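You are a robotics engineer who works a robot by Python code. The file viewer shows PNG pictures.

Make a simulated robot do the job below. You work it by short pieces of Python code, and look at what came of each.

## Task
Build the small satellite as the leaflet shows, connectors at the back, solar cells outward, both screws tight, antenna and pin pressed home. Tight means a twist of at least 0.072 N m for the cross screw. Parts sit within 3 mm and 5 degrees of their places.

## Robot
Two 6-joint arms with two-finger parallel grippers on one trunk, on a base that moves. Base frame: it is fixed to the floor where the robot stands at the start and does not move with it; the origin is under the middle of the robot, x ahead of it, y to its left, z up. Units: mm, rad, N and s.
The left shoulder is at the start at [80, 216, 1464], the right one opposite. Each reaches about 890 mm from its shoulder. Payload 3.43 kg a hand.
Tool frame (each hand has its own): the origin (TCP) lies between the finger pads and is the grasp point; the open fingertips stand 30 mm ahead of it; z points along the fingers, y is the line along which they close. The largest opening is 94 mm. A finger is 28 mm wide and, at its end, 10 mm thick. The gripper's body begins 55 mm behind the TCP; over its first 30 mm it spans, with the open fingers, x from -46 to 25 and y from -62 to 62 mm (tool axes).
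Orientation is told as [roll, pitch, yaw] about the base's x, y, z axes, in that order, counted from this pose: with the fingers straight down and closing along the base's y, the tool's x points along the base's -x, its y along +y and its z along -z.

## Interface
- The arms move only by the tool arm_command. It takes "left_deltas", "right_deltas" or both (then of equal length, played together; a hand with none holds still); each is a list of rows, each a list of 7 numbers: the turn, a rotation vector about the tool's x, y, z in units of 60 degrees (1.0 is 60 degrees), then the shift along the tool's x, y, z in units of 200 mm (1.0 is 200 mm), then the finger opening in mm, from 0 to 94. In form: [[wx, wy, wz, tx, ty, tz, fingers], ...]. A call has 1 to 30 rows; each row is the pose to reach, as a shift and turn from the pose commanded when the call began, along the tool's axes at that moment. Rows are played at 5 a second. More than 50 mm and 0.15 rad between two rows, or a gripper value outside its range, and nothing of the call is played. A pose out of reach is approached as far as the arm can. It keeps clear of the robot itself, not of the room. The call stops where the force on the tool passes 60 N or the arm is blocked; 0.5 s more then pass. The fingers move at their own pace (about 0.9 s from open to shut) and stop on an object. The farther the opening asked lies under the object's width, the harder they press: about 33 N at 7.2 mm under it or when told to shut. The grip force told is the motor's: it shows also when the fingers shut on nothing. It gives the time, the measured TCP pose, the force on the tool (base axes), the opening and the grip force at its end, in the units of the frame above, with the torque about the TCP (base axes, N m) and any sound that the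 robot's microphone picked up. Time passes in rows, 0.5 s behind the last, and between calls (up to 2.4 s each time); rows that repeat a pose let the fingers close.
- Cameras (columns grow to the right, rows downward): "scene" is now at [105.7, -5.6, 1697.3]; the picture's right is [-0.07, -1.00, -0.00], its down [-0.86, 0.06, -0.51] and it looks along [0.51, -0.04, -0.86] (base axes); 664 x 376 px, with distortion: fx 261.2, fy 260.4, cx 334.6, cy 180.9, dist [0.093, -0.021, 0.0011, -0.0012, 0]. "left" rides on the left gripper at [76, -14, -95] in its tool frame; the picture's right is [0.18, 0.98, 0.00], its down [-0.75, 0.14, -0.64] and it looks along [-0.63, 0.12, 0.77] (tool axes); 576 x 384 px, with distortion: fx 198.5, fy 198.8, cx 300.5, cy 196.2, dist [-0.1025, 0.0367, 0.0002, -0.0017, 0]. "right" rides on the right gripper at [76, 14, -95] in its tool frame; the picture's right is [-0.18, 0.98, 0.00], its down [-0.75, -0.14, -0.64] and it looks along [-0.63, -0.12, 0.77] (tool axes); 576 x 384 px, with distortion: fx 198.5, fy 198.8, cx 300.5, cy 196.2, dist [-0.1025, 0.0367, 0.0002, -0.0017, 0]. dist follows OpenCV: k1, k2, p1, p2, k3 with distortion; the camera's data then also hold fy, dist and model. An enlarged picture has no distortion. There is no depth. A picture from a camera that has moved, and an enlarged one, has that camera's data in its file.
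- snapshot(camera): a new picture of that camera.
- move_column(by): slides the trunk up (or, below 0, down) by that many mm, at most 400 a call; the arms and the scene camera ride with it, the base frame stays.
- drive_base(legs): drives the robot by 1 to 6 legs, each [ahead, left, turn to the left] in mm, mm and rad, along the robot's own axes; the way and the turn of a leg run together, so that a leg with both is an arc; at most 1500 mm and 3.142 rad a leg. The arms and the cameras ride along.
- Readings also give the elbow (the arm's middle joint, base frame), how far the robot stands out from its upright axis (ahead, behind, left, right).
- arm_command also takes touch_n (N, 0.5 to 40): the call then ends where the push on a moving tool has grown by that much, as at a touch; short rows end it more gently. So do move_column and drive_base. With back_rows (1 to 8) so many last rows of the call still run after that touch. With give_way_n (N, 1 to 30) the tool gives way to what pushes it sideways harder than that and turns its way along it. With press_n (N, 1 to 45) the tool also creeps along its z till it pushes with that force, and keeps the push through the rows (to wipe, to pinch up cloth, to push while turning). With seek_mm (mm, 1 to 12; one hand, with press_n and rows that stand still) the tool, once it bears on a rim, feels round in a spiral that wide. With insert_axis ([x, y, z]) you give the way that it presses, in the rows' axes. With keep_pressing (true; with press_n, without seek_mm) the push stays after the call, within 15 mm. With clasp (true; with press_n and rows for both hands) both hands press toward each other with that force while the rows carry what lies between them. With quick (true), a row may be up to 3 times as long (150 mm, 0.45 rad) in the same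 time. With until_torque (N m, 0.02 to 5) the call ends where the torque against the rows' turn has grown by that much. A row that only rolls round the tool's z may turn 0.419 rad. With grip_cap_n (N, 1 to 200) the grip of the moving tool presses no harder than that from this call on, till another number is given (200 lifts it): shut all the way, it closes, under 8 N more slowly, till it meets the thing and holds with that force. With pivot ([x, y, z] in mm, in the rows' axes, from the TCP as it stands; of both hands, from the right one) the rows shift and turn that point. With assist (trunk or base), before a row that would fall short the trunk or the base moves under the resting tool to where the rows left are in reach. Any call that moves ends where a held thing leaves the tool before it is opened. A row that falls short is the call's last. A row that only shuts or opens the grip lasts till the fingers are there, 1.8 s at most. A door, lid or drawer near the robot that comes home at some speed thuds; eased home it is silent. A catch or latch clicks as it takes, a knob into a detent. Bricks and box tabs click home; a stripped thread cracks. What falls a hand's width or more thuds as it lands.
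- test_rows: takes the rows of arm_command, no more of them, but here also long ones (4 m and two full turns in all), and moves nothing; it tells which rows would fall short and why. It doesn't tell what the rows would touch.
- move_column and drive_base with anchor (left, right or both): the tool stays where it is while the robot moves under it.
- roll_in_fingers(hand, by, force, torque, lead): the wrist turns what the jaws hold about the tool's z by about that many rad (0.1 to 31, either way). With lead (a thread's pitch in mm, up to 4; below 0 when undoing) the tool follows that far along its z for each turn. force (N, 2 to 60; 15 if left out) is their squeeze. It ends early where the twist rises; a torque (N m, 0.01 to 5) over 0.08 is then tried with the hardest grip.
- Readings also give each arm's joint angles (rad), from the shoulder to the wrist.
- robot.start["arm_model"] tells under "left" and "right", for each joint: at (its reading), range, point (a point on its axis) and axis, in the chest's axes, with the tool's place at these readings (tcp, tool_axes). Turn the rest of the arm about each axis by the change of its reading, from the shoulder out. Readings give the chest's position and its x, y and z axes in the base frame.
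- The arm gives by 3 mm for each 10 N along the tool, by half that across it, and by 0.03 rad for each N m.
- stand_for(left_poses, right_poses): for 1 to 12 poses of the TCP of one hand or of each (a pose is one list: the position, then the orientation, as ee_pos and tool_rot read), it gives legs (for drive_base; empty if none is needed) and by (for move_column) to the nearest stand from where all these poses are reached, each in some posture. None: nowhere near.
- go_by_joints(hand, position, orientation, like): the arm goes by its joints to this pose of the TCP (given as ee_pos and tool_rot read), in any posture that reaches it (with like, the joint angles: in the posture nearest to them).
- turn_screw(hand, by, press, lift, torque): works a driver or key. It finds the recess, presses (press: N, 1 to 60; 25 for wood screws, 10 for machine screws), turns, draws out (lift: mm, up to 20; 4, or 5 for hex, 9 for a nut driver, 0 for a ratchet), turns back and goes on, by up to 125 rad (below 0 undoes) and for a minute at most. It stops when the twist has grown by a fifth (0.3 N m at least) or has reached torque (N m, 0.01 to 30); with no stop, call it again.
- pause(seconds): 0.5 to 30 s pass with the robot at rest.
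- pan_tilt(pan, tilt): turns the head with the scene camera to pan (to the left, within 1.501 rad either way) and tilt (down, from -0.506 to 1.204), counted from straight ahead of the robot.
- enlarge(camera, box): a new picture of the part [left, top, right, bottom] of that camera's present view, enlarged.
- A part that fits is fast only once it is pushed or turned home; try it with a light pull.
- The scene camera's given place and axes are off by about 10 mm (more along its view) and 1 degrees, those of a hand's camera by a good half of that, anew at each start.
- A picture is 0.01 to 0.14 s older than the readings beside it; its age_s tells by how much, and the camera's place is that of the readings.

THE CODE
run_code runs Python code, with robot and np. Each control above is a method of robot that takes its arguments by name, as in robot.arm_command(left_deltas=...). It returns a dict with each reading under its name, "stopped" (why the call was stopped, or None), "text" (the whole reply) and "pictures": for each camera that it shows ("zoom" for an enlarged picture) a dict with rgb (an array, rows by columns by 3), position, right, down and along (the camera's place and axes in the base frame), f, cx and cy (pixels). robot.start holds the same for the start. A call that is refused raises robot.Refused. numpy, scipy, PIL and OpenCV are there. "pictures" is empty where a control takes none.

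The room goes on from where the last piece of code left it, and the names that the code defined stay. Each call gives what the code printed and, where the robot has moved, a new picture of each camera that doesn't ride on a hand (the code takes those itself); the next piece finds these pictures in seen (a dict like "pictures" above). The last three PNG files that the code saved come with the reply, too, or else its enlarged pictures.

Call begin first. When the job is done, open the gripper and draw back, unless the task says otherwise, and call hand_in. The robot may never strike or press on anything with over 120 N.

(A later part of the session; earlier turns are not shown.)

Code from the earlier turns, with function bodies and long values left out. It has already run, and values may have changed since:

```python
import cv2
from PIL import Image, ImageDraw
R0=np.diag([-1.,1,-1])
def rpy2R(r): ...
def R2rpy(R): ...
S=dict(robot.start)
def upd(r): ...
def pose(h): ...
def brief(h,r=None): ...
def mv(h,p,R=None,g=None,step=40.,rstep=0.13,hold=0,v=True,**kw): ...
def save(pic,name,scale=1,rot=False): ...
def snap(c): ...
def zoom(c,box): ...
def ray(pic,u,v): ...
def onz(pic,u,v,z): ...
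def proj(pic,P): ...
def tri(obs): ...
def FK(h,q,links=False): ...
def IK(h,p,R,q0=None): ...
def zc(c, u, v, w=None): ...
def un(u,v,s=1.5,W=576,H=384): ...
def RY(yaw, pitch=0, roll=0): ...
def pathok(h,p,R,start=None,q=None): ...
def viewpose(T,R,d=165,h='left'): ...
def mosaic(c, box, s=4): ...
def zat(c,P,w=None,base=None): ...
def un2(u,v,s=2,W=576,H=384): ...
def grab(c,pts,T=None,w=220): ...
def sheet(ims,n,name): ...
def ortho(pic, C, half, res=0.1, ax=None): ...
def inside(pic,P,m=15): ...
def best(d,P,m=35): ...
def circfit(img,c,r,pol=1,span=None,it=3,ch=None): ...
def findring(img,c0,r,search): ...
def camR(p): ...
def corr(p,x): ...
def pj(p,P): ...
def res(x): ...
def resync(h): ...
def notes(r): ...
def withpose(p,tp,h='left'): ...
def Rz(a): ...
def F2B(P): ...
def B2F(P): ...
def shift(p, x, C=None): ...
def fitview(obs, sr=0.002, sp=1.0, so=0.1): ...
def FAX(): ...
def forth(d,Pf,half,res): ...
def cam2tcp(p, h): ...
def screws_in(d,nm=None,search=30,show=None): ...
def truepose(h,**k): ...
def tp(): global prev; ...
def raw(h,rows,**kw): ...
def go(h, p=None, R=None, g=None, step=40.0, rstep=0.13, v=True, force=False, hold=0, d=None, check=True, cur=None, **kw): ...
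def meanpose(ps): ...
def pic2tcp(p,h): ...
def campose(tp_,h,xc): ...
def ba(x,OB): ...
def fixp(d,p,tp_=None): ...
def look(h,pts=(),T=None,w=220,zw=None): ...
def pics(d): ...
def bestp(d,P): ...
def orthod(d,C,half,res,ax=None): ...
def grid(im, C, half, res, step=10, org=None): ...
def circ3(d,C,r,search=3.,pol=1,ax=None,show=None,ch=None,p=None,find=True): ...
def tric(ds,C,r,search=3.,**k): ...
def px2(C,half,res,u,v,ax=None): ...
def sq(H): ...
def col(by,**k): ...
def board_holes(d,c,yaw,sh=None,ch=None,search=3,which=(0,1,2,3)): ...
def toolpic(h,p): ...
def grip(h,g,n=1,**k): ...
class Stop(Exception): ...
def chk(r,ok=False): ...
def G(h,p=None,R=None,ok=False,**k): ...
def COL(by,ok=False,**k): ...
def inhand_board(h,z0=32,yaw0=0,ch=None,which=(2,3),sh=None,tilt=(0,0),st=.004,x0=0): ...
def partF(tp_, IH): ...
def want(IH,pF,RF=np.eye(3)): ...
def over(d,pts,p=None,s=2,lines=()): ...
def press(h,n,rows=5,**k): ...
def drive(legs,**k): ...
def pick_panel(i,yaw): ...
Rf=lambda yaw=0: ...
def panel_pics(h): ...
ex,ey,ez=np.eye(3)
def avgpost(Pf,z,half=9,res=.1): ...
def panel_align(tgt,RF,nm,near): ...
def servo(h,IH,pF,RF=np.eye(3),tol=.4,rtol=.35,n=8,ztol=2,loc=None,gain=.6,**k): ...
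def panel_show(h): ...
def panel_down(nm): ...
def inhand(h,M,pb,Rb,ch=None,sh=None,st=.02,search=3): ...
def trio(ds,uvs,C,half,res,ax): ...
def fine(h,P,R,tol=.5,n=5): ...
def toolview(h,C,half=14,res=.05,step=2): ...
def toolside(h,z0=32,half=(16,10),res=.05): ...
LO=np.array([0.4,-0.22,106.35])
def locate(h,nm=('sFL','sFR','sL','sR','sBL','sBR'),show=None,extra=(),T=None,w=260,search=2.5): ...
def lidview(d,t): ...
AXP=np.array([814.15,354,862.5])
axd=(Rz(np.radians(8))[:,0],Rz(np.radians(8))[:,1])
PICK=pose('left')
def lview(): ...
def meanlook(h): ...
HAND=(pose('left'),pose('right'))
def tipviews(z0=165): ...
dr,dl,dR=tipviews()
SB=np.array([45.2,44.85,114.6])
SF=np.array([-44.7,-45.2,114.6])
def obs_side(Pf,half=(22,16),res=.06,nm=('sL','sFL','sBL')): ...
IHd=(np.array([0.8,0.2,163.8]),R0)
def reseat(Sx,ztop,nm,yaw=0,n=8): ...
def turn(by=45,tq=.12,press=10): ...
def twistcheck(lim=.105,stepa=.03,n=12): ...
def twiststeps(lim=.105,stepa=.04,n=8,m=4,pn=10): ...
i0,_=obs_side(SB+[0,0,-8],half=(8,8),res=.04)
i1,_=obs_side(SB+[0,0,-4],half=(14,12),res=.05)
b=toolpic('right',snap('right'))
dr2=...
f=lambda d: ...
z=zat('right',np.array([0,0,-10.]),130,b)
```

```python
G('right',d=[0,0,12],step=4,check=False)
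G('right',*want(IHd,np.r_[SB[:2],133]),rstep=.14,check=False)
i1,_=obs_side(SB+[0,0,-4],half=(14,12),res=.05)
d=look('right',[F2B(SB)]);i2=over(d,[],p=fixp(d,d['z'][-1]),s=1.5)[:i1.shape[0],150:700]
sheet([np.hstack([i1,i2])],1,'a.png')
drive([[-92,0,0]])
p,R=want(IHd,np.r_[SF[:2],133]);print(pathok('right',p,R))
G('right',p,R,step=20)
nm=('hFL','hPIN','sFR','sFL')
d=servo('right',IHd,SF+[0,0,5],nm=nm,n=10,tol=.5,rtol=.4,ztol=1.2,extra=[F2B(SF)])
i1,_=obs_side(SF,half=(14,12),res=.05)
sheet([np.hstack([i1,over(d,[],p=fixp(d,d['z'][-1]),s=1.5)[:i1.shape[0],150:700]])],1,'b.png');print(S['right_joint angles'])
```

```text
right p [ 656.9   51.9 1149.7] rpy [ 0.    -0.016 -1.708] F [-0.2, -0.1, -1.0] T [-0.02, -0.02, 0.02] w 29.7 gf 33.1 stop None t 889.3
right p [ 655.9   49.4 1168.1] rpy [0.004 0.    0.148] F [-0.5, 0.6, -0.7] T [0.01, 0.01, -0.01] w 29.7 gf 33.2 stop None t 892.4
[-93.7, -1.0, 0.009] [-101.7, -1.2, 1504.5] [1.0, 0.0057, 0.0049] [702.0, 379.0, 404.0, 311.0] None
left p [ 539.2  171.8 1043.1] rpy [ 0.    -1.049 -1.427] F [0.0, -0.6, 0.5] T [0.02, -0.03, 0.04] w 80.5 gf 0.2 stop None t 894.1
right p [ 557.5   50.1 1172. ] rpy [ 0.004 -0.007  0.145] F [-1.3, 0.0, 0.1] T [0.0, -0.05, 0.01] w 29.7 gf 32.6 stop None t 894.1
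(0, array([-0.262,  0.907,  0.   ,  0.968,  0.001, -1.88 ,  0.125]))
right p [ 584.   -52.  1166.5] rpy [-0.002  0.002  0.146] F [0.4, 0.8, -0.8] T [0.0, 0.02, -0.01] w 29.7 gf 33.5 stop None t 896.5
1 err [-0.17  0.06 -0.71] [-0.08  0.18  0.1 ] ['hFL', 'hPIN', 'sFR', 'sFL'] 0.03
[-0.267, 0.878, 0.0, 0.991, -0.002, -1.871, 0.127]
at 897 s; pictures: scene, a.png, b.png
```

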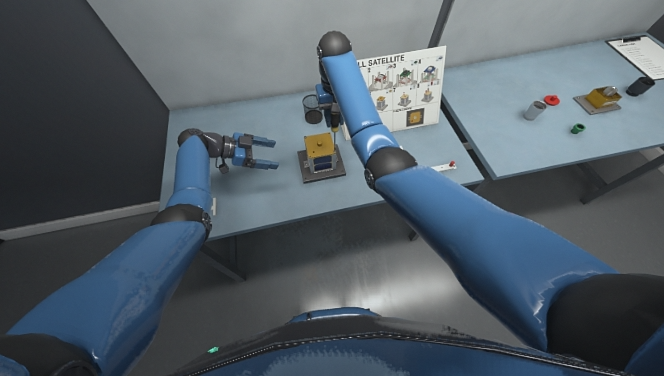

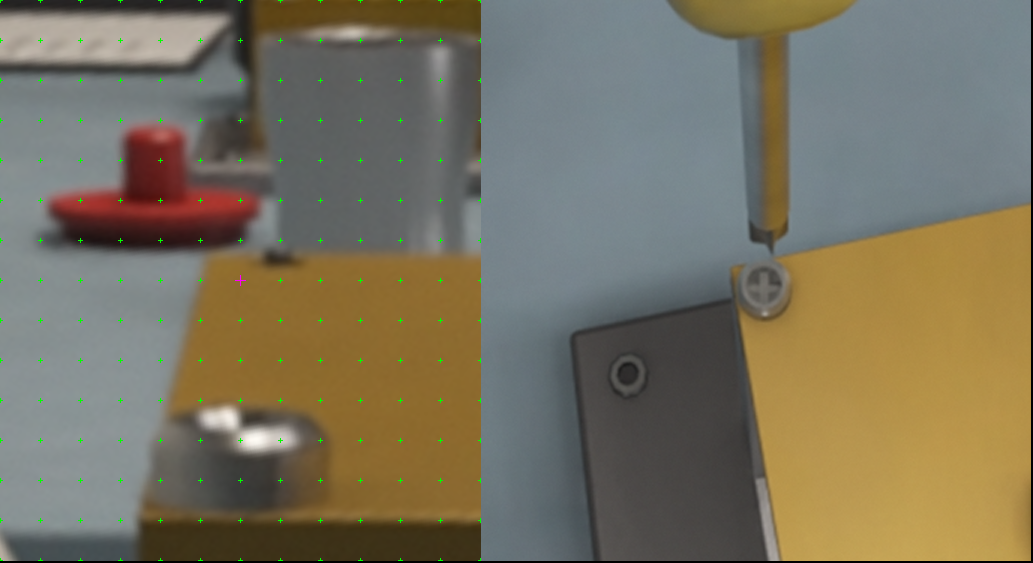

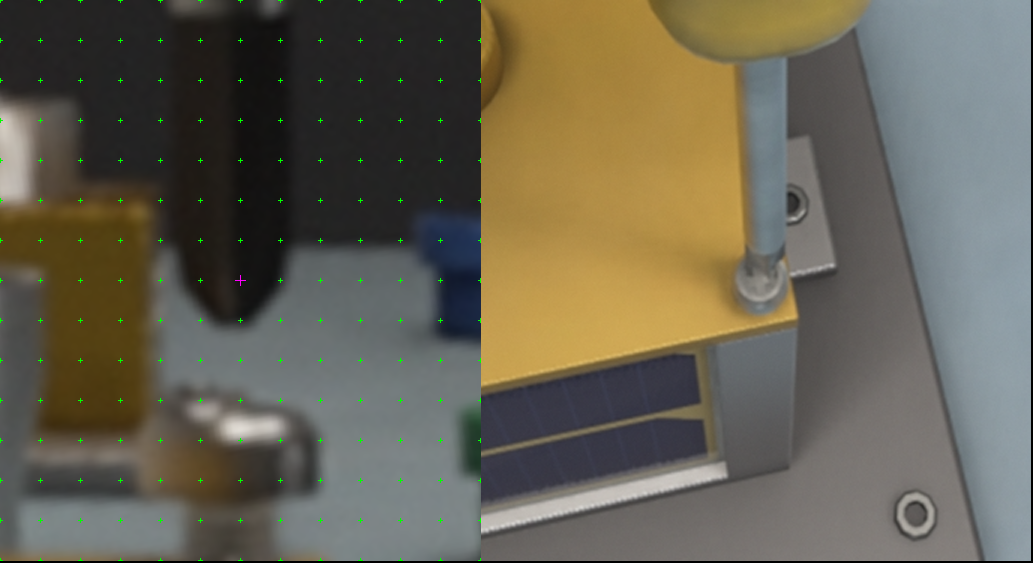

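```python
def showF():
    i1,_=obs_side(SF+[0,0,-4],half=(14,12),res=.05)
    d=look('right',[F2B(SF)])
    sheet([np.hstack([i1,over(d,[],p=fixp(d,d['z'][-1]),s=1.5)[:i1.shape[0],150:700]])],1,'a.png')
r=turn(tq=.14);showF()
```

```text
!! turned: 6.685
right p [ 581.9  -51.7 1150.4] rpy [-0.006 -0.013 -1.986] F [0.1, -0.6, -0.2] T [0.01, 0.0, 0.01] w 29.7 gf 32.7 stop None t 950.5
at 951 s; pictures: scene, a.png
```

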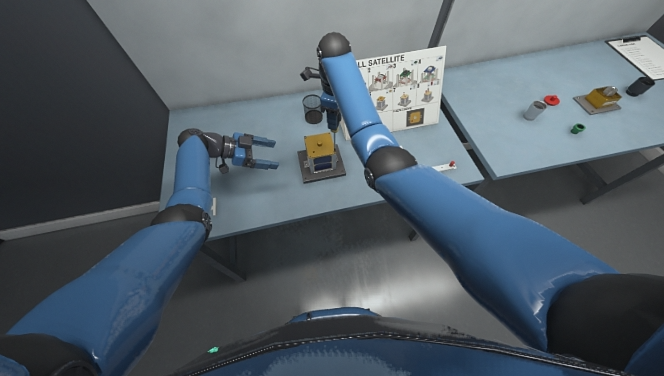

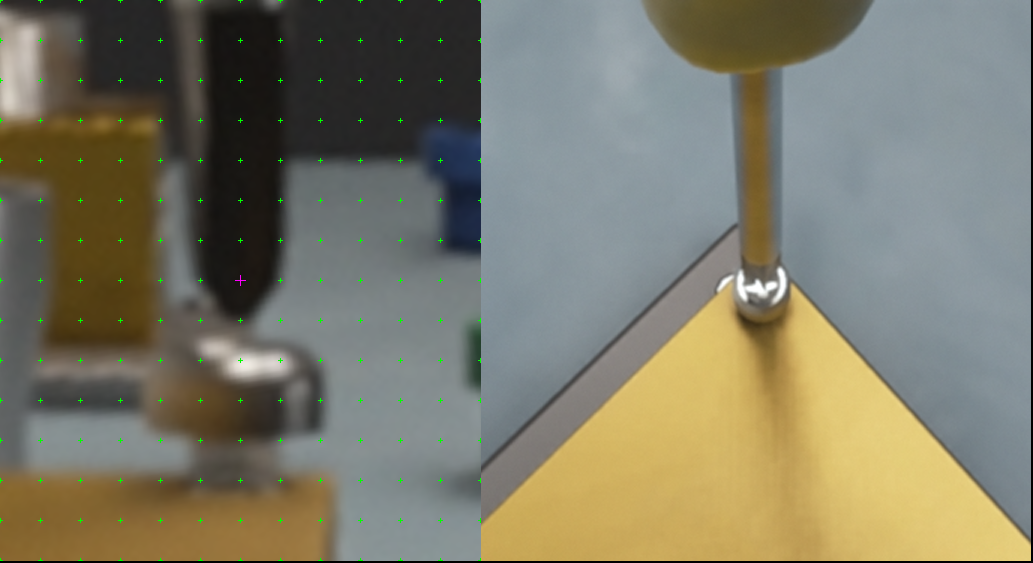

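```python
reseat(SF,113.6,nm)
r=turn(tq=.14);showF()
```

```text
1 err [ 0.33 -0.13  0.34] [-0.1  -0.02 -0.32] ['hFL', 'hPIN', 'sFR', 'sFL'] 0.02
  !! turned: 14.312
right p [ 580.1  -50.3 1148.4] rpy [-0.003 -0.012 -1.763] F [-0.1, -0.2, -0.2] T [-0.05, 0.02, -0.01] w 29.7 gf 33.2 stop None t 1007.1
at 1007 s; pictures: scene, a.png
```

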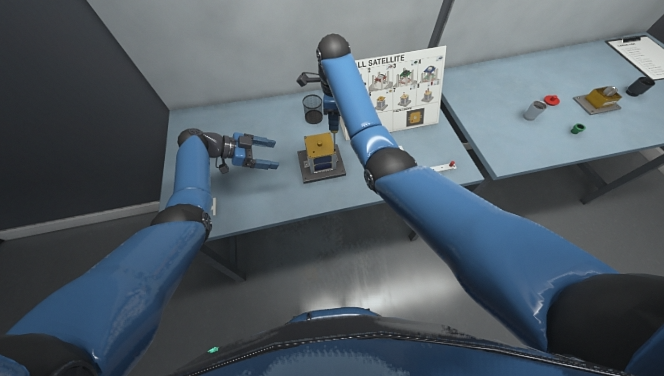

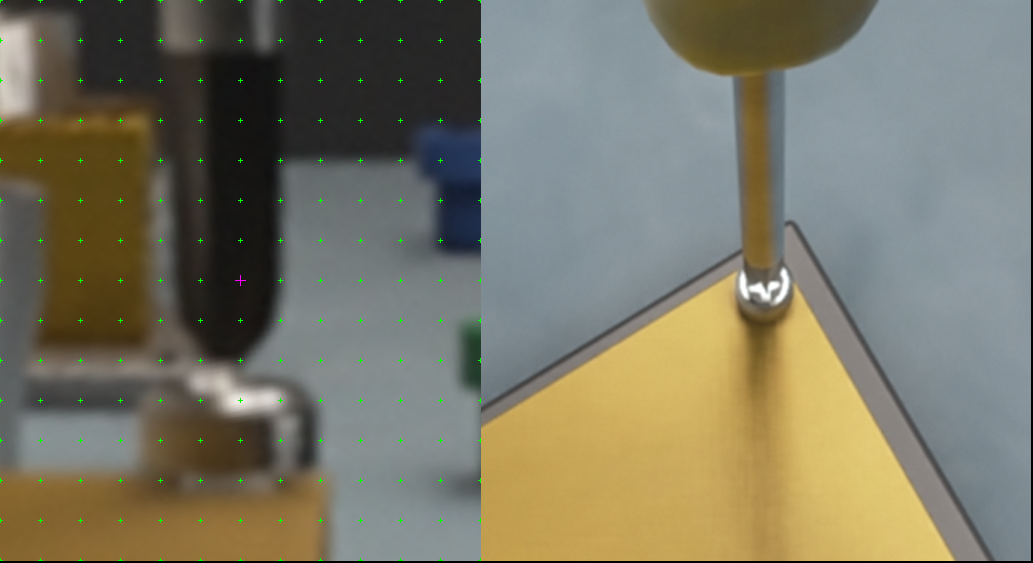

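```python
reseat(SF,111.8,nm)
r=turn(tq=.14);showF()
```

```text
1 err [ 0.53  0.   -0.47] [ 0.37  0.01 -0.14] ['hFL', 'hPIN', 'sFR', 'sFL'] 0.04
  !! turned: 10.385
  !! stopped: the twist has grown
right p [ 581.8  -50.4 1141.9] rpy [0.    0.003 0.226] F [-1.0, -0.6, 1.4] T [-0.04, 0.26, -0.03] w 29.7 gf 33.2 stop the twist has grown t 1057.6
at 1058 s; pictures: scene, a.png
```

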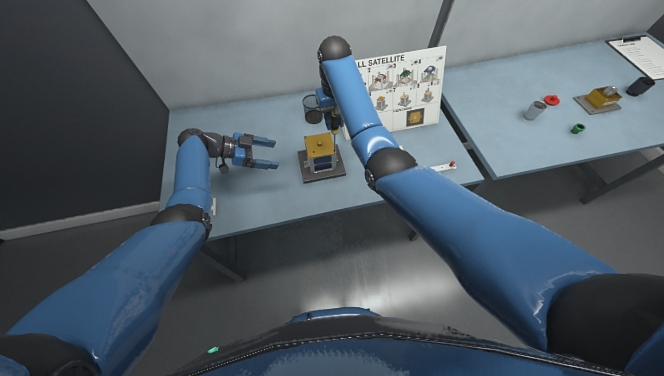

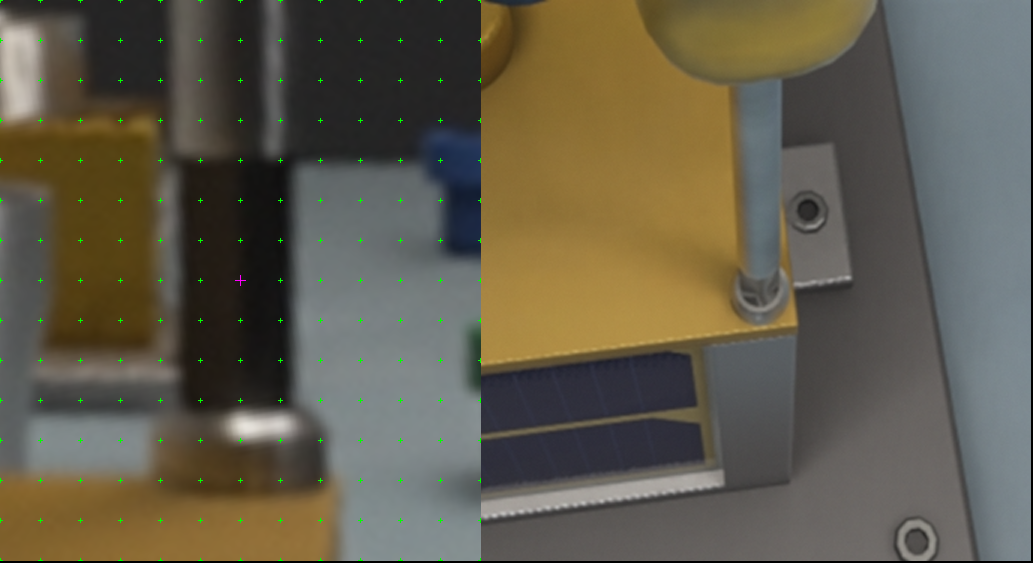

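```python
raw('right',[[0]*6]*6,press_n=10,keep_pressing=True);y0=S['right_joint angles'][6]
for i in range(8):
    r=raw('right',[[0,0,.04,0,0,0]]*2,press_n=10,keep_pressing=True)
    tw=-np.array(S['right_wrist_torque'])@pose('right')[1][:,2]
    print(i,round(S['right_joint angles'][6]-y0,3),'twist',round(tw,3),S['right_ft_force'])
    if tw>.12: break
showF()
```

```text
0 0.046 twist 0.0 [-1.6, -0.8, 9.9]
1 0.082 twist 0.069 [-1.7, -1.8, 9.3]
2 0.119 twist 0.08 [-0.6, -0.6, 8.3]
3 0.161 twist 0.111 [-1.6, -1.1, 8.6]
4 0.201 twist 0.161 [-1.2, -0.8, 9.6]
at 1062 s; pictures: scene, a.png
```

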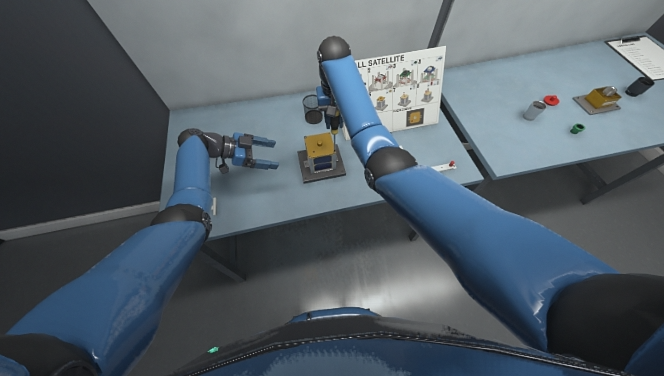

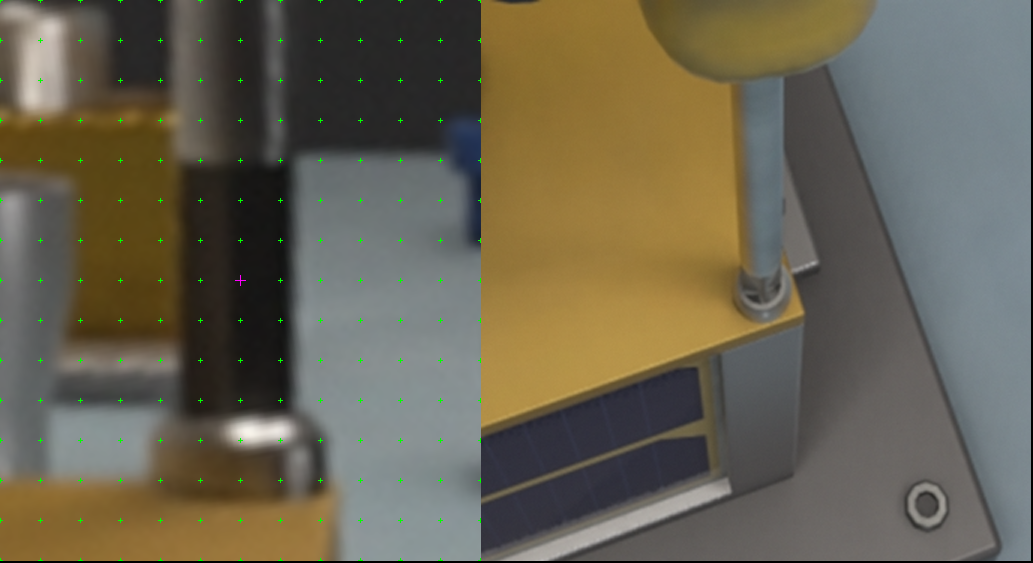

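```python
G('right',d=[0,0,14],step=4,check=False)
G('right',*want(IHd,np.r_[SF[:2],137]),check=False)
showF()
G('left',d=[-20,70,0],v=False)
c=S['chest position'];drive([[-c[0],-c[1],0]])
(pl,Rl),(pr,Rr)=HAND
G('left',pl-Rl[:,2]*55+[0,0,10],Rl,g=50,step=25)
G('right',[650,40,1176],Rf(0),step=20,v=False)
G('right',[590,150,1172],RY(15),step=20,v=False)
G('right',[520,190,1135],Rr,step=20,v=False)
G('right',pr+[0,0,10],Rr,step=15)
dL=look('left');dR=look('right');pl2,Rl2=dL['tp'];pr2,Rr2=dR['tp']
print('axis pt in left tool',Rl2.T@(pr2+Rr2@[0.6,0.1,51]-pl2),Rl2.T@Rr2[:,2])
dl=lview();Image.fromarray(grid(orthod(dl,[20,0,76],(70,30),.15,(-ex,ey)),0,(70,30),.15,5)).save('b.png')
```

```text
right p [ 581.1  -50.8 1151.1] rpy [-0.002 -0.002  0.019] F [0.0, -0.1, -0.2] T [0.03, 0.0, -0.01] w 29.7 gf 33.5 stop None t 1063.4
right p [ 579.5  -53.8 1173.6] rpy [ 0.008 -0.002  0.143] F [0.1, -0.1, -0.9] T [-0.03, -0.02, 0.02] w 29.7 gf 32.9 stop None t 1064.1
[-3.3, -2.6, 0.006] [0.2, 0.2, 1504.9] [1.0, 0.0044, -0.0032] [725.0, 338.0, 474.0, 310.0] None
left p [ 614.9  241.8 1041.6] rpy [-0.014 -1.047 -1.414] F [-0.2, -0.5, -0.3] T [-0.02, 0.01, -0.02] w 80.5 gf 0.1 stop None t 1066.5
right p [ 671.8  -52.8 1172.5] rpy [0.007 0.002 0.139] F [-0.4, 0.6, -0.7] T [-0.03, 0.04, 0.04] w 29.7 gf 33.2 stop None t 1066.5
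left p [ 475.1  264.9 1012.4] rpy [-0.704 -1.568 -0.606] F [-0.5, 0.0, -0.9] T [0.01, 0.0, 0.01] w 50.1 gf 0.0 stop None t 1068.3
right p [ 499.8  188.7 1063.9] rpy [0.006 0.002 0.412] F [0.4, -0.1, 0.0] T [0.01, 0.02, 0.0] w 29.5 gf 32.8 stop None t 1075.0
axis pt in left tool [-1.198  2.387 78.697] [ 1.    -0.001 -0.002]
at 1075 s; pictures: scene, a.png, b.png
```

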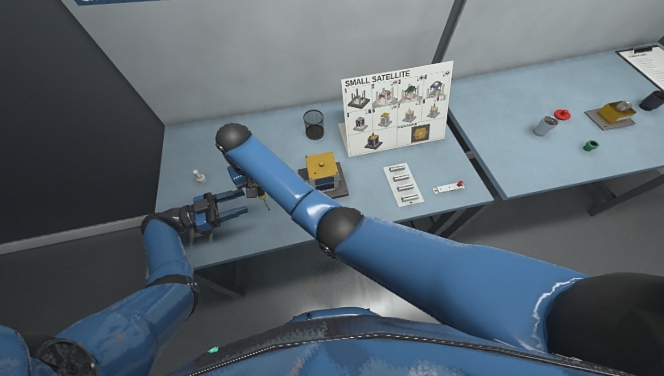

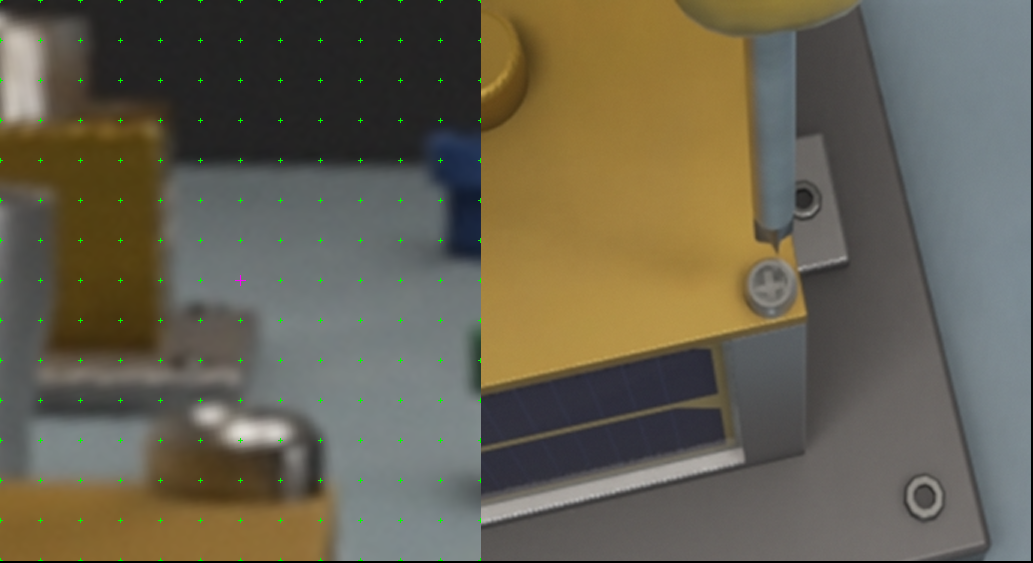

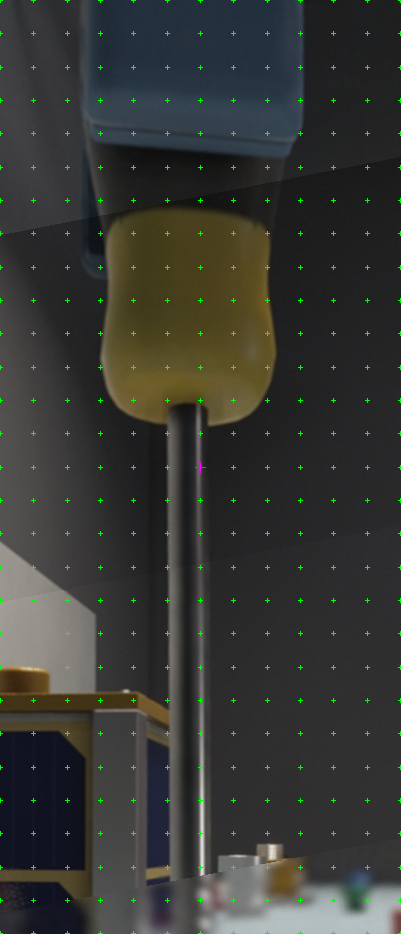

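```python
G('left',pl2+Rl2@[0,2.0,57.2],Rl2,cur=(pl2,Rl2),step=6,touch_n=3)
dl=lview();i1=grid(orthod(dl,[20,0,21.5],(70,25),.2,(-ex,ey)),0,(70,25),.2,5)
dL=look('left');dR=look('right');pl2,Rl2=dL['tp'];pr2,Rr2=dR['tp']
a=Rl2.T@(pr2+Rr2@[0.6,0.1,51]-pl2);print('axis pt in left tool',a)
assert abs(a[1])<2.5 and abs(a[2]-21.5)<3
grip('left',0,3,grip_cap_n=200);brief('right')
assert 23<S['left_grip_width']<30
grip('right',52,2)
G('right',pr2+[0,0,80],Rr2,step=6,touch_n=3)
dl=lview();sheet([i1,grid(orthod(dl,[20,0,21.5],(70,25),.2,(-ex,ey)),0,(70,25),.2,5)],2,'a.png');brief('left')
```

```text
left p [ 493.5  206.9 1014. ] rpy [-0.697 -1.567 -0.611] F [0.3, 0.8, 0.9] T [0.02, 0.02, 0.01] w 50.1 gf 0.0 stop None t 1077.7
axis pt in left tool [-0.112  0.424 18.967]
left p [ 492.6  207.8 1014.6] rpy [-0.791 -1.565 -0.518] F [2.5, 0.2, 0.2] T [0.0, 0.04, 0.03] w 26.3 gf 32.9 stop None t 1079.1
right p [ 499.5  188.6 1064.4] rpy [0.009 0.006 0.413] F [-1.9, 0.3, 0.6] T [0.03, 0.07, 0.0] w 29.7 gf 32.9 stop None t 1079.1
right p [ 499.2  188.4 1064. ] rpy [0.009 0.006 0.413] F [0.1, 0.5, 0.9] T [0.03, 0.05, -0.01] w 52.0 gf 0.1 stop None t 1080.1
right p [ 497.7  188.  1147.6] rpy [0.009 0.006 0.413] F [0.2, -0.2, -0.4] T [-0.02, 0.0, -0.01] w 52.0 gf 0.0 stop None t 1083.7
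left p [ 492.6  207.4 1013.8] rpy [-0.669 -1.567 -0.641] F [-0.4, -0.3, 0.2] T [0.01, 0.02, -0.02] w 26.3 gf 33.4 stop None t 1083.7
at 1084 s; pictures: scene, a.png
```

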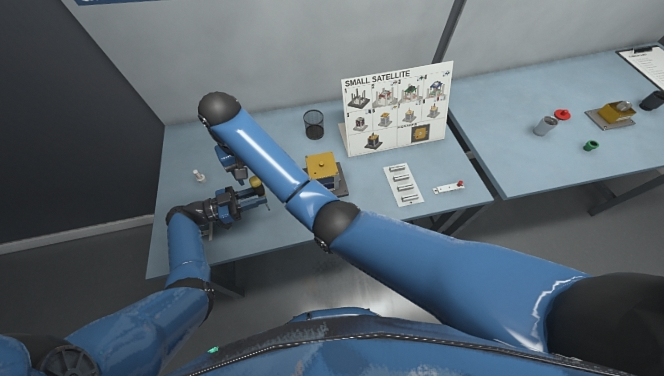

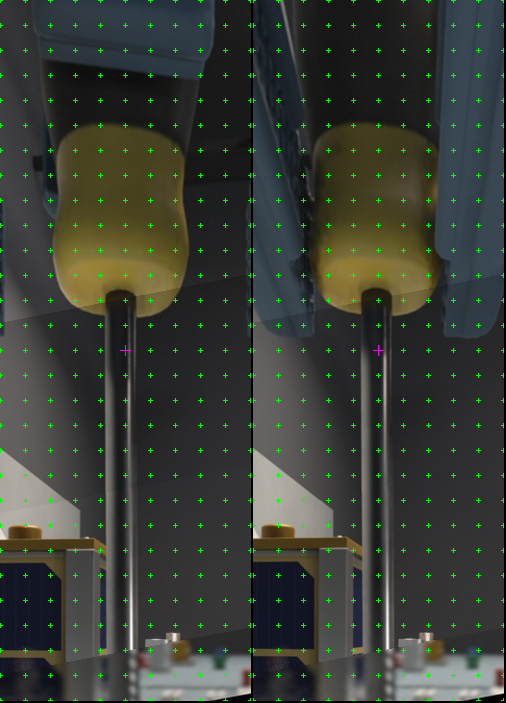

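```python
G('right',[580,100,1140],RY(15),v=False,step=20)
G('right',[650,-100,1115],RY(5),v=False)
G('right',[630,-330,1090],RY(0),v=False)
G('right',[450,-600,1085],RY(0),v=False)
for p,R in [([515,235,1040],RY(-75,-45)),([540,260,1055],RY(-75,0)),([555,275,1058],RY(0)),([580,280,1060],RY(60))]: G('left',p,R,step=25,rstep=.09,v=False)
c=S['chest position'];drive([[0,59-c[1],0],[150-c[0],0,0]])
G('left',PICK[0]+[0,0,185],PICK[1],step=25,rstep=.09)
COL(-70);COL(-60)
d=fine('left',PICK[0]+[0,0,25],PICK[1],tol=1,n=3)
r=COL(-29,touch_n=3,ok=True);brief('left')
save(look('left',[],AXP,220)['wide'],'a.png',1.3,True)
```

```text
[148.9, 58.7, -0.0] [146.8, 58.4, 1505.4] [1.0, 0.003, -0.0011] [641.0, 395.0, 346.0, 655.0] None
left p [ 731.6  336.5 1058.4] rpy [-0.001  0.002  1.042] F [0.1, 0.2, -0.5] T [-0.01, -0.02, 0.01] w 26.3 gf 33.2 stop None t 1105.9
right p [ 603.3 -542.6 1085.4] rpy [-0.004 -0.004  0.   ] F [0.4, 0.6, -0.8] T [-0.04, 0.0, 0.04] w 52.0 gf 0.2 stop None t 1105.9
left p [ 813.2  352.3 1070.6] rpy [-0.011 -0.057  1.709] F [0.5, -0.4, -1.0] T [0.0, 0.01, -0.02] w 26.3 gf 33.0 stop None t 1107.9
chest [146.1, 57.3, 1434.8] L [813.6, 352.3, 999.1] R [602.4, -542.4, 1017.0] None
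chest [146.9, 56.6, 1374.3] L [814.7, 352.9, 940.8] R [602.2, -541.5, 956.4] None
2 [-1.12 -0.4  -0.35] [ 0.17 -0.25 -0.11]
  !! stopped: the force on the tool changed by as much as was asked; the commanded pose is now the measured one
chest [147.0, 59.2, 1347.7] L [812.5, 353.2, 881.4] R [602.3, -542.1, 929.5] the force on the tool changed by as much as was asked; the commanded pose is now the measured one
left p [812.5 353.2 881.4] rpy [-0.01  -0.058  1.709] F [0.0, 0.5, -1.3] T [0.0, -0.04, 0.01] w 26.3 gf 32.5 stop the force on the tool changed by as much as was asked; the commanded pose is now the measured one t 1115.5
at 1115 s; pictures: scene, a.png
```

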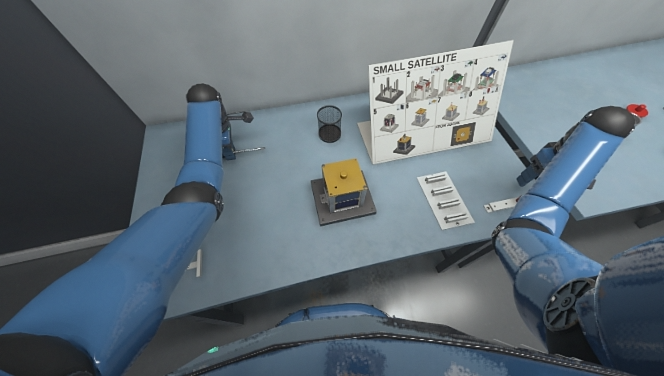

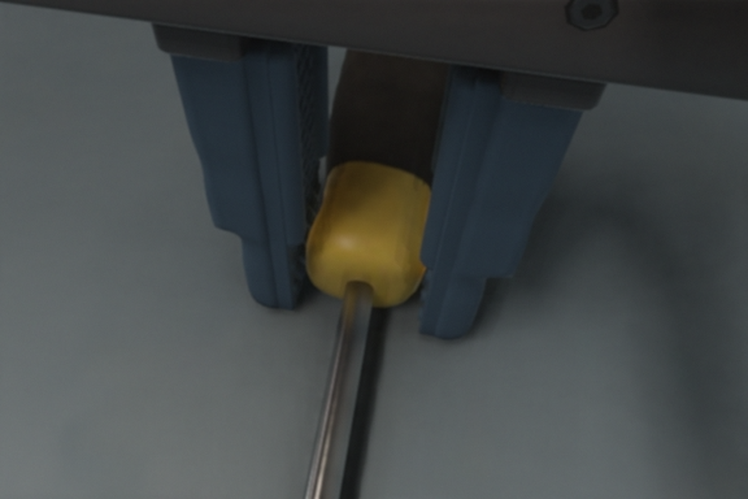

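```python
COL(1)
grip('left',32,4);grip('left',48,2)
COL(55);COL(1440-S['chest position'][2])
d=look('left',[AXP+[0,-20,0],AXP+[0,50,0]],AXP,300,130)
Image.fromarray(grid(orthod(d,AXP,(30,110),.25,axd),0,(30,110),.25)).save('a.png')
AN=np.array([672,468,880.]);VA=[]
G('left',[790,380,1020],RY(60),v=False,g=70)
for v in [(60,0,0),(0,0,0),(0,-45,0),(-70,-10,0)]:
    R=RY(*v);p=viewpose(AN,R,135);print(p,pathok('left',p,R))
    if v[0]==-70: G('left',p+[0,0,10],R,v=False)
    G('left',p,R,v=False);VA.append(look('left',[AN+[0,0,-15],AN+[0,0,25]],AN,160))
sheet([cv2.resize(x['wide']['rgb'][::-1,::-1],None,fx=1.1,fy=1.1) for x in VA],2,'b.png')
```

```text
chest [146.9, 59.2, 1347.7] L [812.6, 353.2, 881.5] R [602.2, -542.2, 929.4] None
left p [813.8 352.5 883. ] rpy [-0.012 -0.058  1.707] F [0.0, 0.3, 0.7] T [0.04, 0.01, -0.03] w 32.5 gf 0.1 stop None t 1117.3
left p [812.9 353.2 883.7] rpy [-0.012 -0.058  1.707] F [-0.6, -0.2, -0.5] T [0.0, 0.0, 0.01] w 48.2 gf 0.0 stop None t 1118.4
chest [145.8, 58.2, 1404.0] L [813.3, 353.4, 937.2] R [602.3, -543.5, 984.6] None
chest [146.5, 57.3, 1439.3] L [813.4, 352.1, 974.0] R [602.0, -542.6, 1018.0] None
[ 666.598  452.644 1015.   ] (0.1, array([ 0.383,  0.395,  0.   ,  1.613, -0.   , -2.007,  0.662]))
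[ 656.  465. 1015.] (2.0, array([ 0.416,  0.38 ,  0.   ,  1.631,  0.   , -2.007, -0.418]))
[565.227 465.    964.146] (0, array([ 0.773, -0.224,  0.   ,  2.008,  0.555, -1.22 , -0.816]))
[ 655.774  503.809 1010.171] (0, array([ 0.56 ,  0.437,  0.   ,  1.519,  0.187, -1.987, -1.711]))
at 1131 s; pictures: scene, a.png, b.png
```

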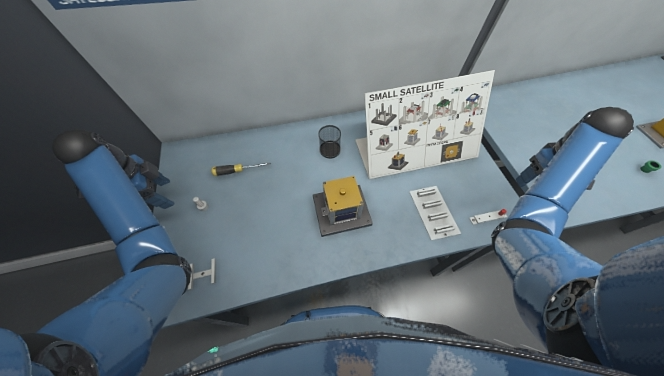

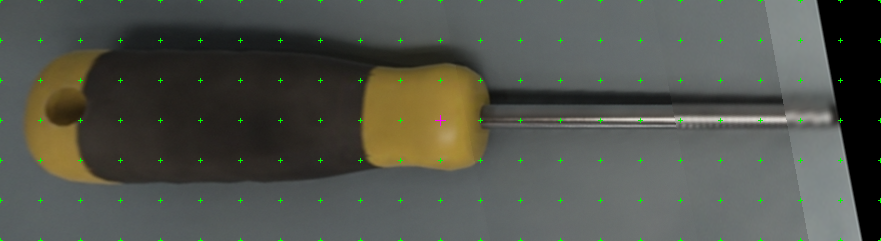

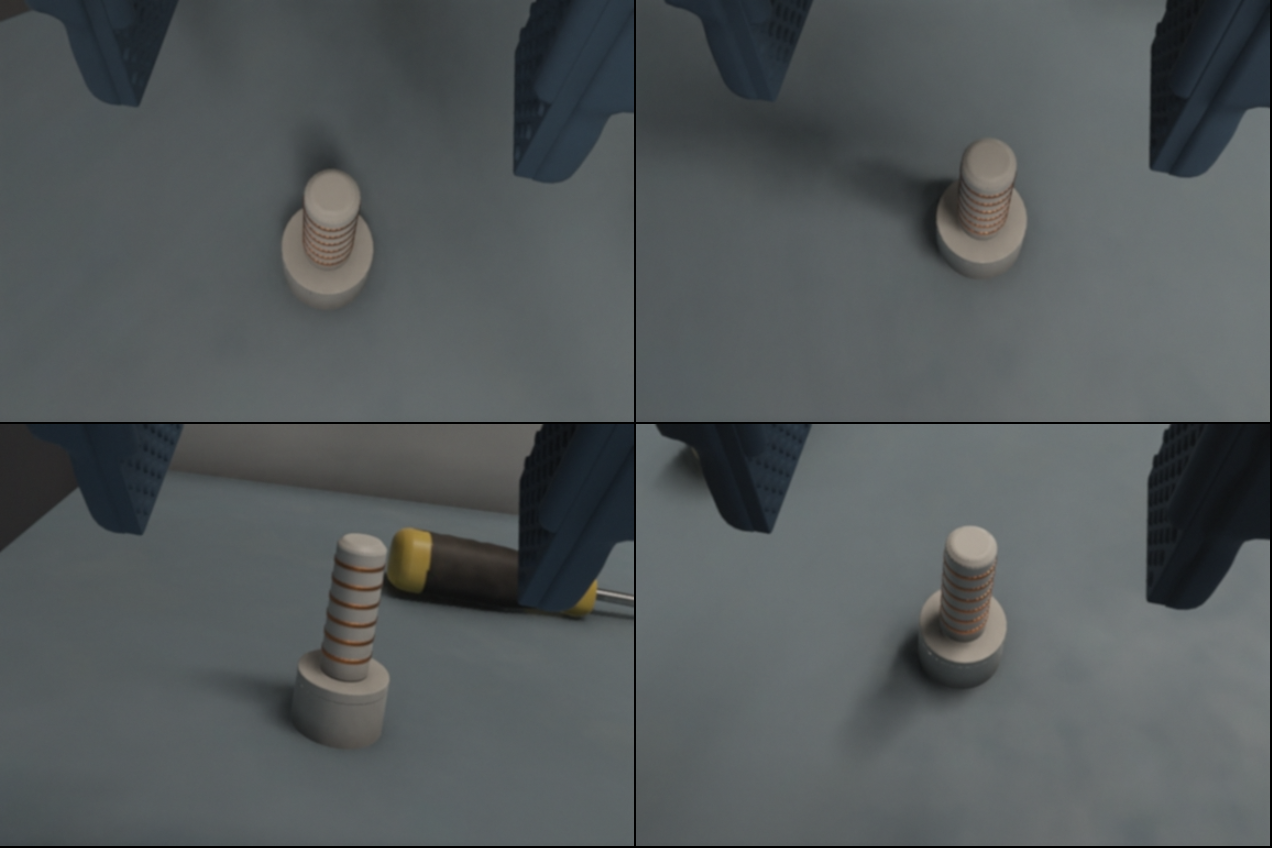

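```python
uv=[(332,195),(989-636,163),(362,544-424),(971-636,547-424)]
AT,e=tri([(fixp(d,d['wide']),*un(*p,1.1)) for d,p in zip(VA,uv)]);print(AT,e)
C=np.r_[AT[:2],882]
i1=grid(orthod(VA[2],C,(42,24),.1,(np.array([0,0,1.]),np.array([0,1.,0]))),0,(42,24),.1,5)
C2=np.r_[AT[:2],870]
sheet([i1,np.vstack([grid(orthod(VA[k],C2,20,.1),0,20,.1,5) for k in (0,3)])],2,'a.png')
```

```text
[673.042 457.759 909.468] [0.62, 0.98, 0.55, 0.16]
at 1131 s; pictures: a.png
```

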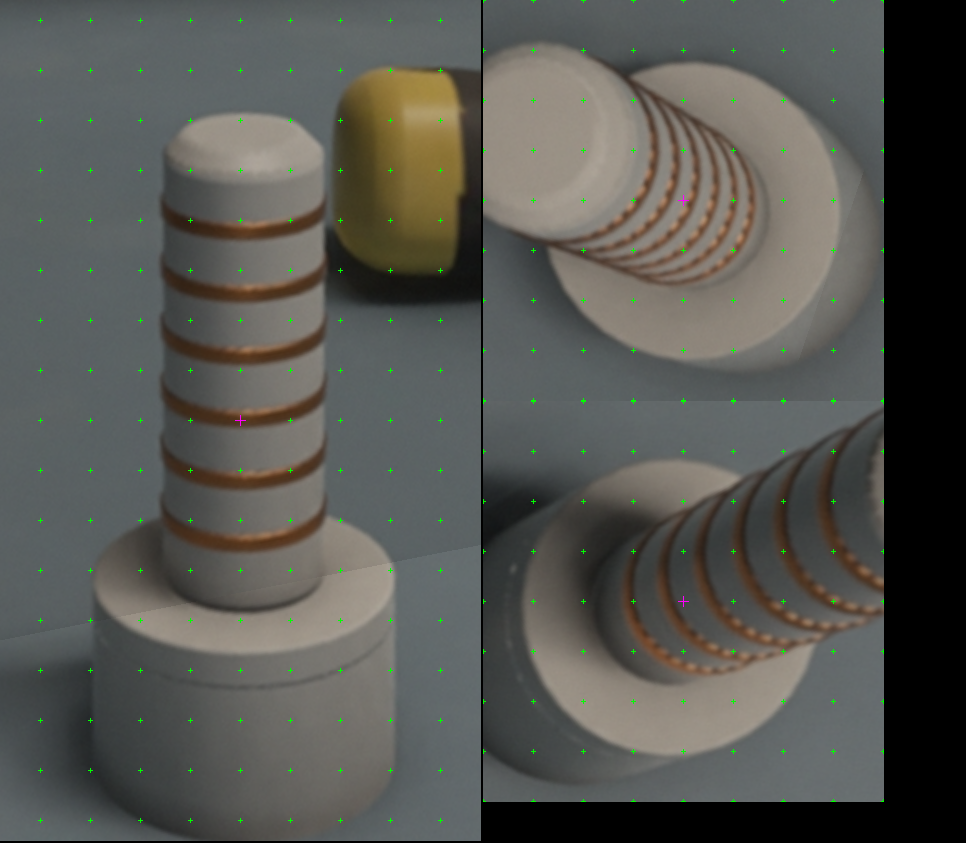

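```python
AP=np.array([672.7,457.6,0])
G('left',AP+[0,0,985],Rf(),v=False,g=28)
COL(1400-S['chest position'][2])
d=fine('left',AP+[0,0,946],Rf(),tol=.6,n=5)
i0=toolview('left',[0,0,d['tp'][0][2]-909.5],16,.08)
r=COL(-52,touch_n=2.5,ok=True);brief('left')
if r['stopped']: COL(1)
grip('left',0,3,grip_cap_n=200)
COL(15);brief('left')
def antview():
    b=toolpic('left',snap('left'));d={'cam':'left','tp':(np.zeros(3),np.eye(3)),'base':b,'z':[zat('left',np.array(P,float),None,b) for P in ([0,0,-12],[10,0,35])]}
    return d
da=antview()
sheet([i0,grid(orthod(da,[0,0,-11.5],16,.08,(-ex,ey)),0,16,.08,2),grid(orthod(da,[0,0,31],20,.08,(-ex,ey)),0,20,.08,5)],3,'a.png')
```

```text
chest [144.4, 57.7, 1400.8] L [674.0, 456.4, 947.0] R [602.3, -541.6, 980.8] None
4 [-0.62  1.81 -0.47] [-0.33  0.31  0.11]
  !! stopped: the force on the tool changed by as much as was asked; the commanded pose is now the measured one
chest [145.6, 57.2, 1353.6] L [672.4, 458.1, 897.4] R [601.1, -542.3, 932.3] the force on the tool changed by as much as was asked; the commanded pose is now the measured one
left p [672.4 458.1 897.4] rpy [-0.006  0.006  0.145] F [0.1, -0.1, -0.1] T [0.0, 0.02, -0.03] w 28.2 gf 0.2 stop the force on the tool changed by as much as was asked; the commanded pose is now the measured one t 1141.3
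chest [145.6, 57.2, 1353.6] L [672.6, 457.8, 899.8] R [602.3, -542.9, 935.0] None
left p [672.8 457.7 899.5] rpy [-0.006  0.006  0.145] F [-0.5, -0.1, 0.3] T [-0.01, -0.05, -0.02] w 14.9 gf 33.0 stop None t 1143.0
chest [146.3, 56.9, 1369.0] L [672.4, 458.9, 912.5] R [601.5, -542.6, 949.1] None
left p [672.4 458.9 912.5] rpy [-0.004  0.008  0.144] F [0.2, 0.2, -0.3] T [0.0, 0.02, 0.03] w 14.9 gf 32.8 stop None t 1144.0
at 1144 s; pictures: scene, a.png
```

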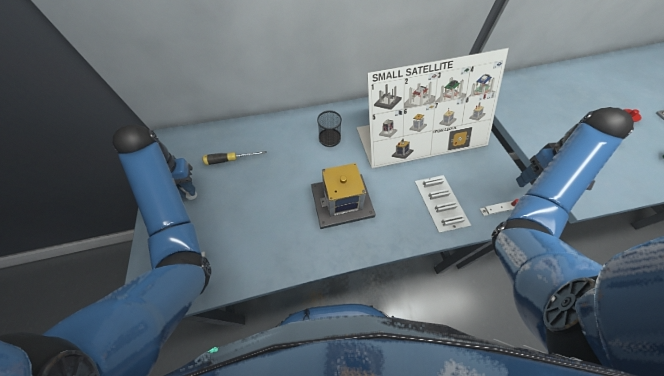

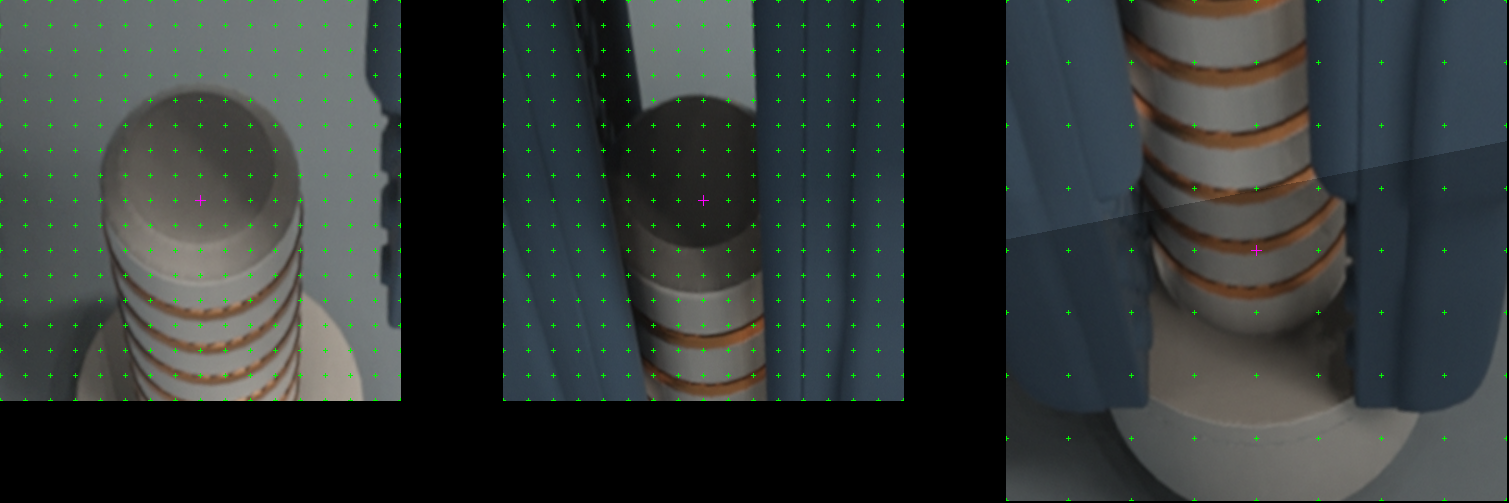

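```python
COL(1464-S['chest position'][2])
G('left',[750,330,1070],Rf(),step=25,v=False)
c=S['chest position'];drive([[-c[0],0,0],[0,-c[1],0]])
IHa=(np.array([-1.0,0.1,49.]),R0);KN=np.array([0.4,-0.22,120.4])
G('left',*want(IHa,KN+[0,0,22]),step=25)
sh=[];nm=('hFL','hPIN','hBR','sFL','sFR');d=locate('left',nm,show=sh,extra=[F2B(KN)]);print(d['used'],d['err'],partF(d['tp'],IHa)[0]-KN)
da=antview()
sheet([grid(orthod(d,F2B(KN),20,.08,FAX()),0,20,.08,5),grid(orthod(da,[0,0,31],20,.08,(-ex,ey)),0,20,.08,5)],2,'a.png')
```

```text
chest [145.9, 58.5, 1462.7] L [671.6, 458.2, 1009.2] R [602.0, -542.8, 1043.8] None
[3.7, -2.1, -0.003] [0.4, -7.6, 1462.5] [1.0, -0.0048, 0.0006] [653.0, 335.0, 317.0, 660.0] None
left p [ 607.4  261.9 1070. ] rpy [ 0.003 -0.005  0.137] F [0.6, -0.5, 0.5] T [0.02, -0.02, 0.02] w 14.9 gf 32.9 stop None t 1150.1
right p [ 452.6 -609.6 1042.5] rpy [ 0.001 -0.005 -0.009] F [0.2, -0.8, -0.2] T [0.03, 0.01, -0.03] w 52.0 gf 0.0 stop None t 1150.1
left p [ 617.9    2.  1060.8] rpy [-0.008  0.     0.147] F [0.2, 0.9, -0.3] T [0.02, 0.01, 0.04] w 14.9 gf 33.3 stop None t 1152.9
['hFL', 'hPIN', 'hBR', 'sFL', 'sFR'] 0.04 [ 3.142  1.851 20.022]
at 1153 s; pictures: scene, a.png
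```

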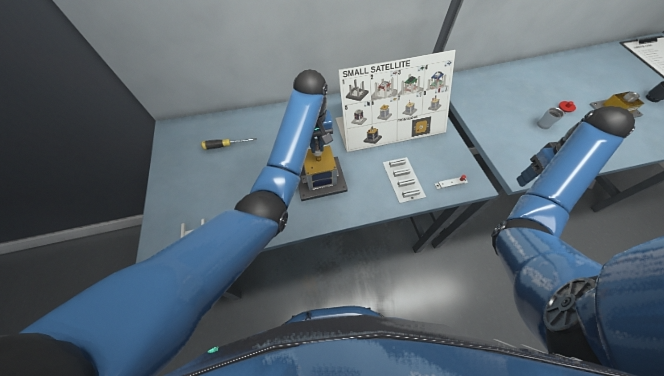

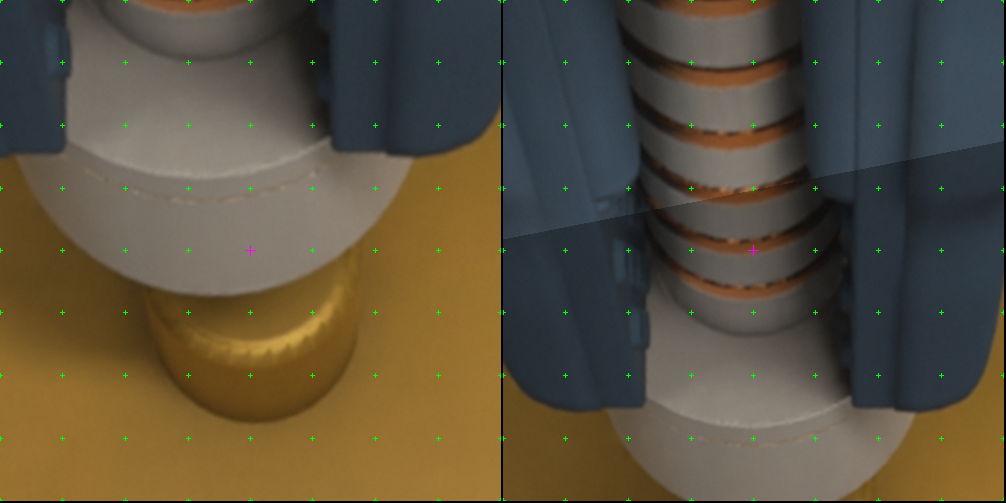

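```python
nm=('hFL','hPIN','hBR','sFR')
d=servo('left',IHa,KN+[0,0,10],nm=nm,n=3,tol=.8,rtol=.35)
d=servo('left',IHa,KN+[0,0,3],nm=nm,n=14,tol=.33,rtol=.4,ztol=1.3)
r=COL(-18,touch_n=3,ok=True);brief('left')
d=locate('left',nm,extra=[F2B(KN+[-12,0,-8])]);print(partF(d['tp'],IHa)[0]-KN)
Image.fromarray(grid(orthod(d,F2B(LO+[-5,0,0]),22,.08,FAX()),0,22,.08,5)).save('a.png')
```

```text
2 err [-0.48  0.37  0.03] [ 0.12 -0.05 -0.34] ['hFL', 'hPIN', 'hBR', 'sFR'] 0.04
5 err [-0.26  0.06  0.59] [ 0.14 -0.07 -0.34] ['hFL', 'hPIN', 'hBR', 'sFR'] 0.03
  !! stopped: the force on the tool changed by as much as was asked; the commanded pose is now the measured one
chest [0.9, -0.9, 1456.3] L [616.2, -0.7, 1039.1] R [452.3, -605.6, 1037.4] the force on the tool changed by as much as was asked; the commanded pose is now the measured one
left p [ 616.2   -0.7 1039.1] rpy [ 0.001 -0.001  0.137] F [0.7, -0.6, -0.5] T [-0.02, -0.02, 0.02] w 14.9 gf 33.0 stop the force on the tool changed by as much as was asked; the commanded pose is now the measured one t 1158.0
[-0.013  0.131 -2.685]
at 1158 s; pictures: scene, a.png
```

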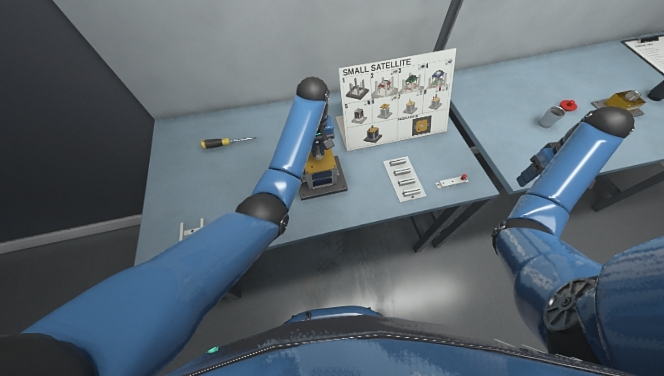

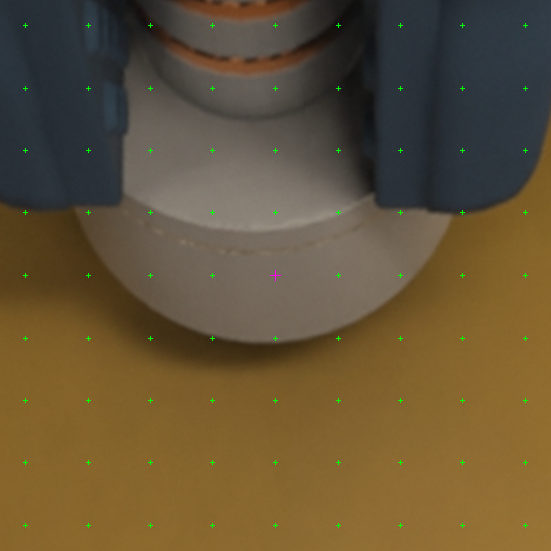

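```python
press('left',10,15)
d=locate('left',nm,extra=[F2B(KN+[-12,0,-8])]);print(partF(d['tp'],IHa)[0]-KN)
da=antview()
sheet([grid(orthod(d,F2B(LO+[-5,0,0]),20,.08,FAX()),0,20,.08,5),grid(orthod(da,[0,0,31],20,.08,(-ex,ey)),0,20,.08,5)],2,'a.png')
```

```text
!! heard: snap
left p [ 617.    -0.9 1027.4] rpy [-0.001  0.     0.137] F [0.7, 0.6, 10.5] T [-0.04, 0.26, -0.03] w 14.9 gf 32.8 stop None t 1161.2
[  0.328  -0.159 -14.305]
at 1161 s; pictures: scene, a.png
```

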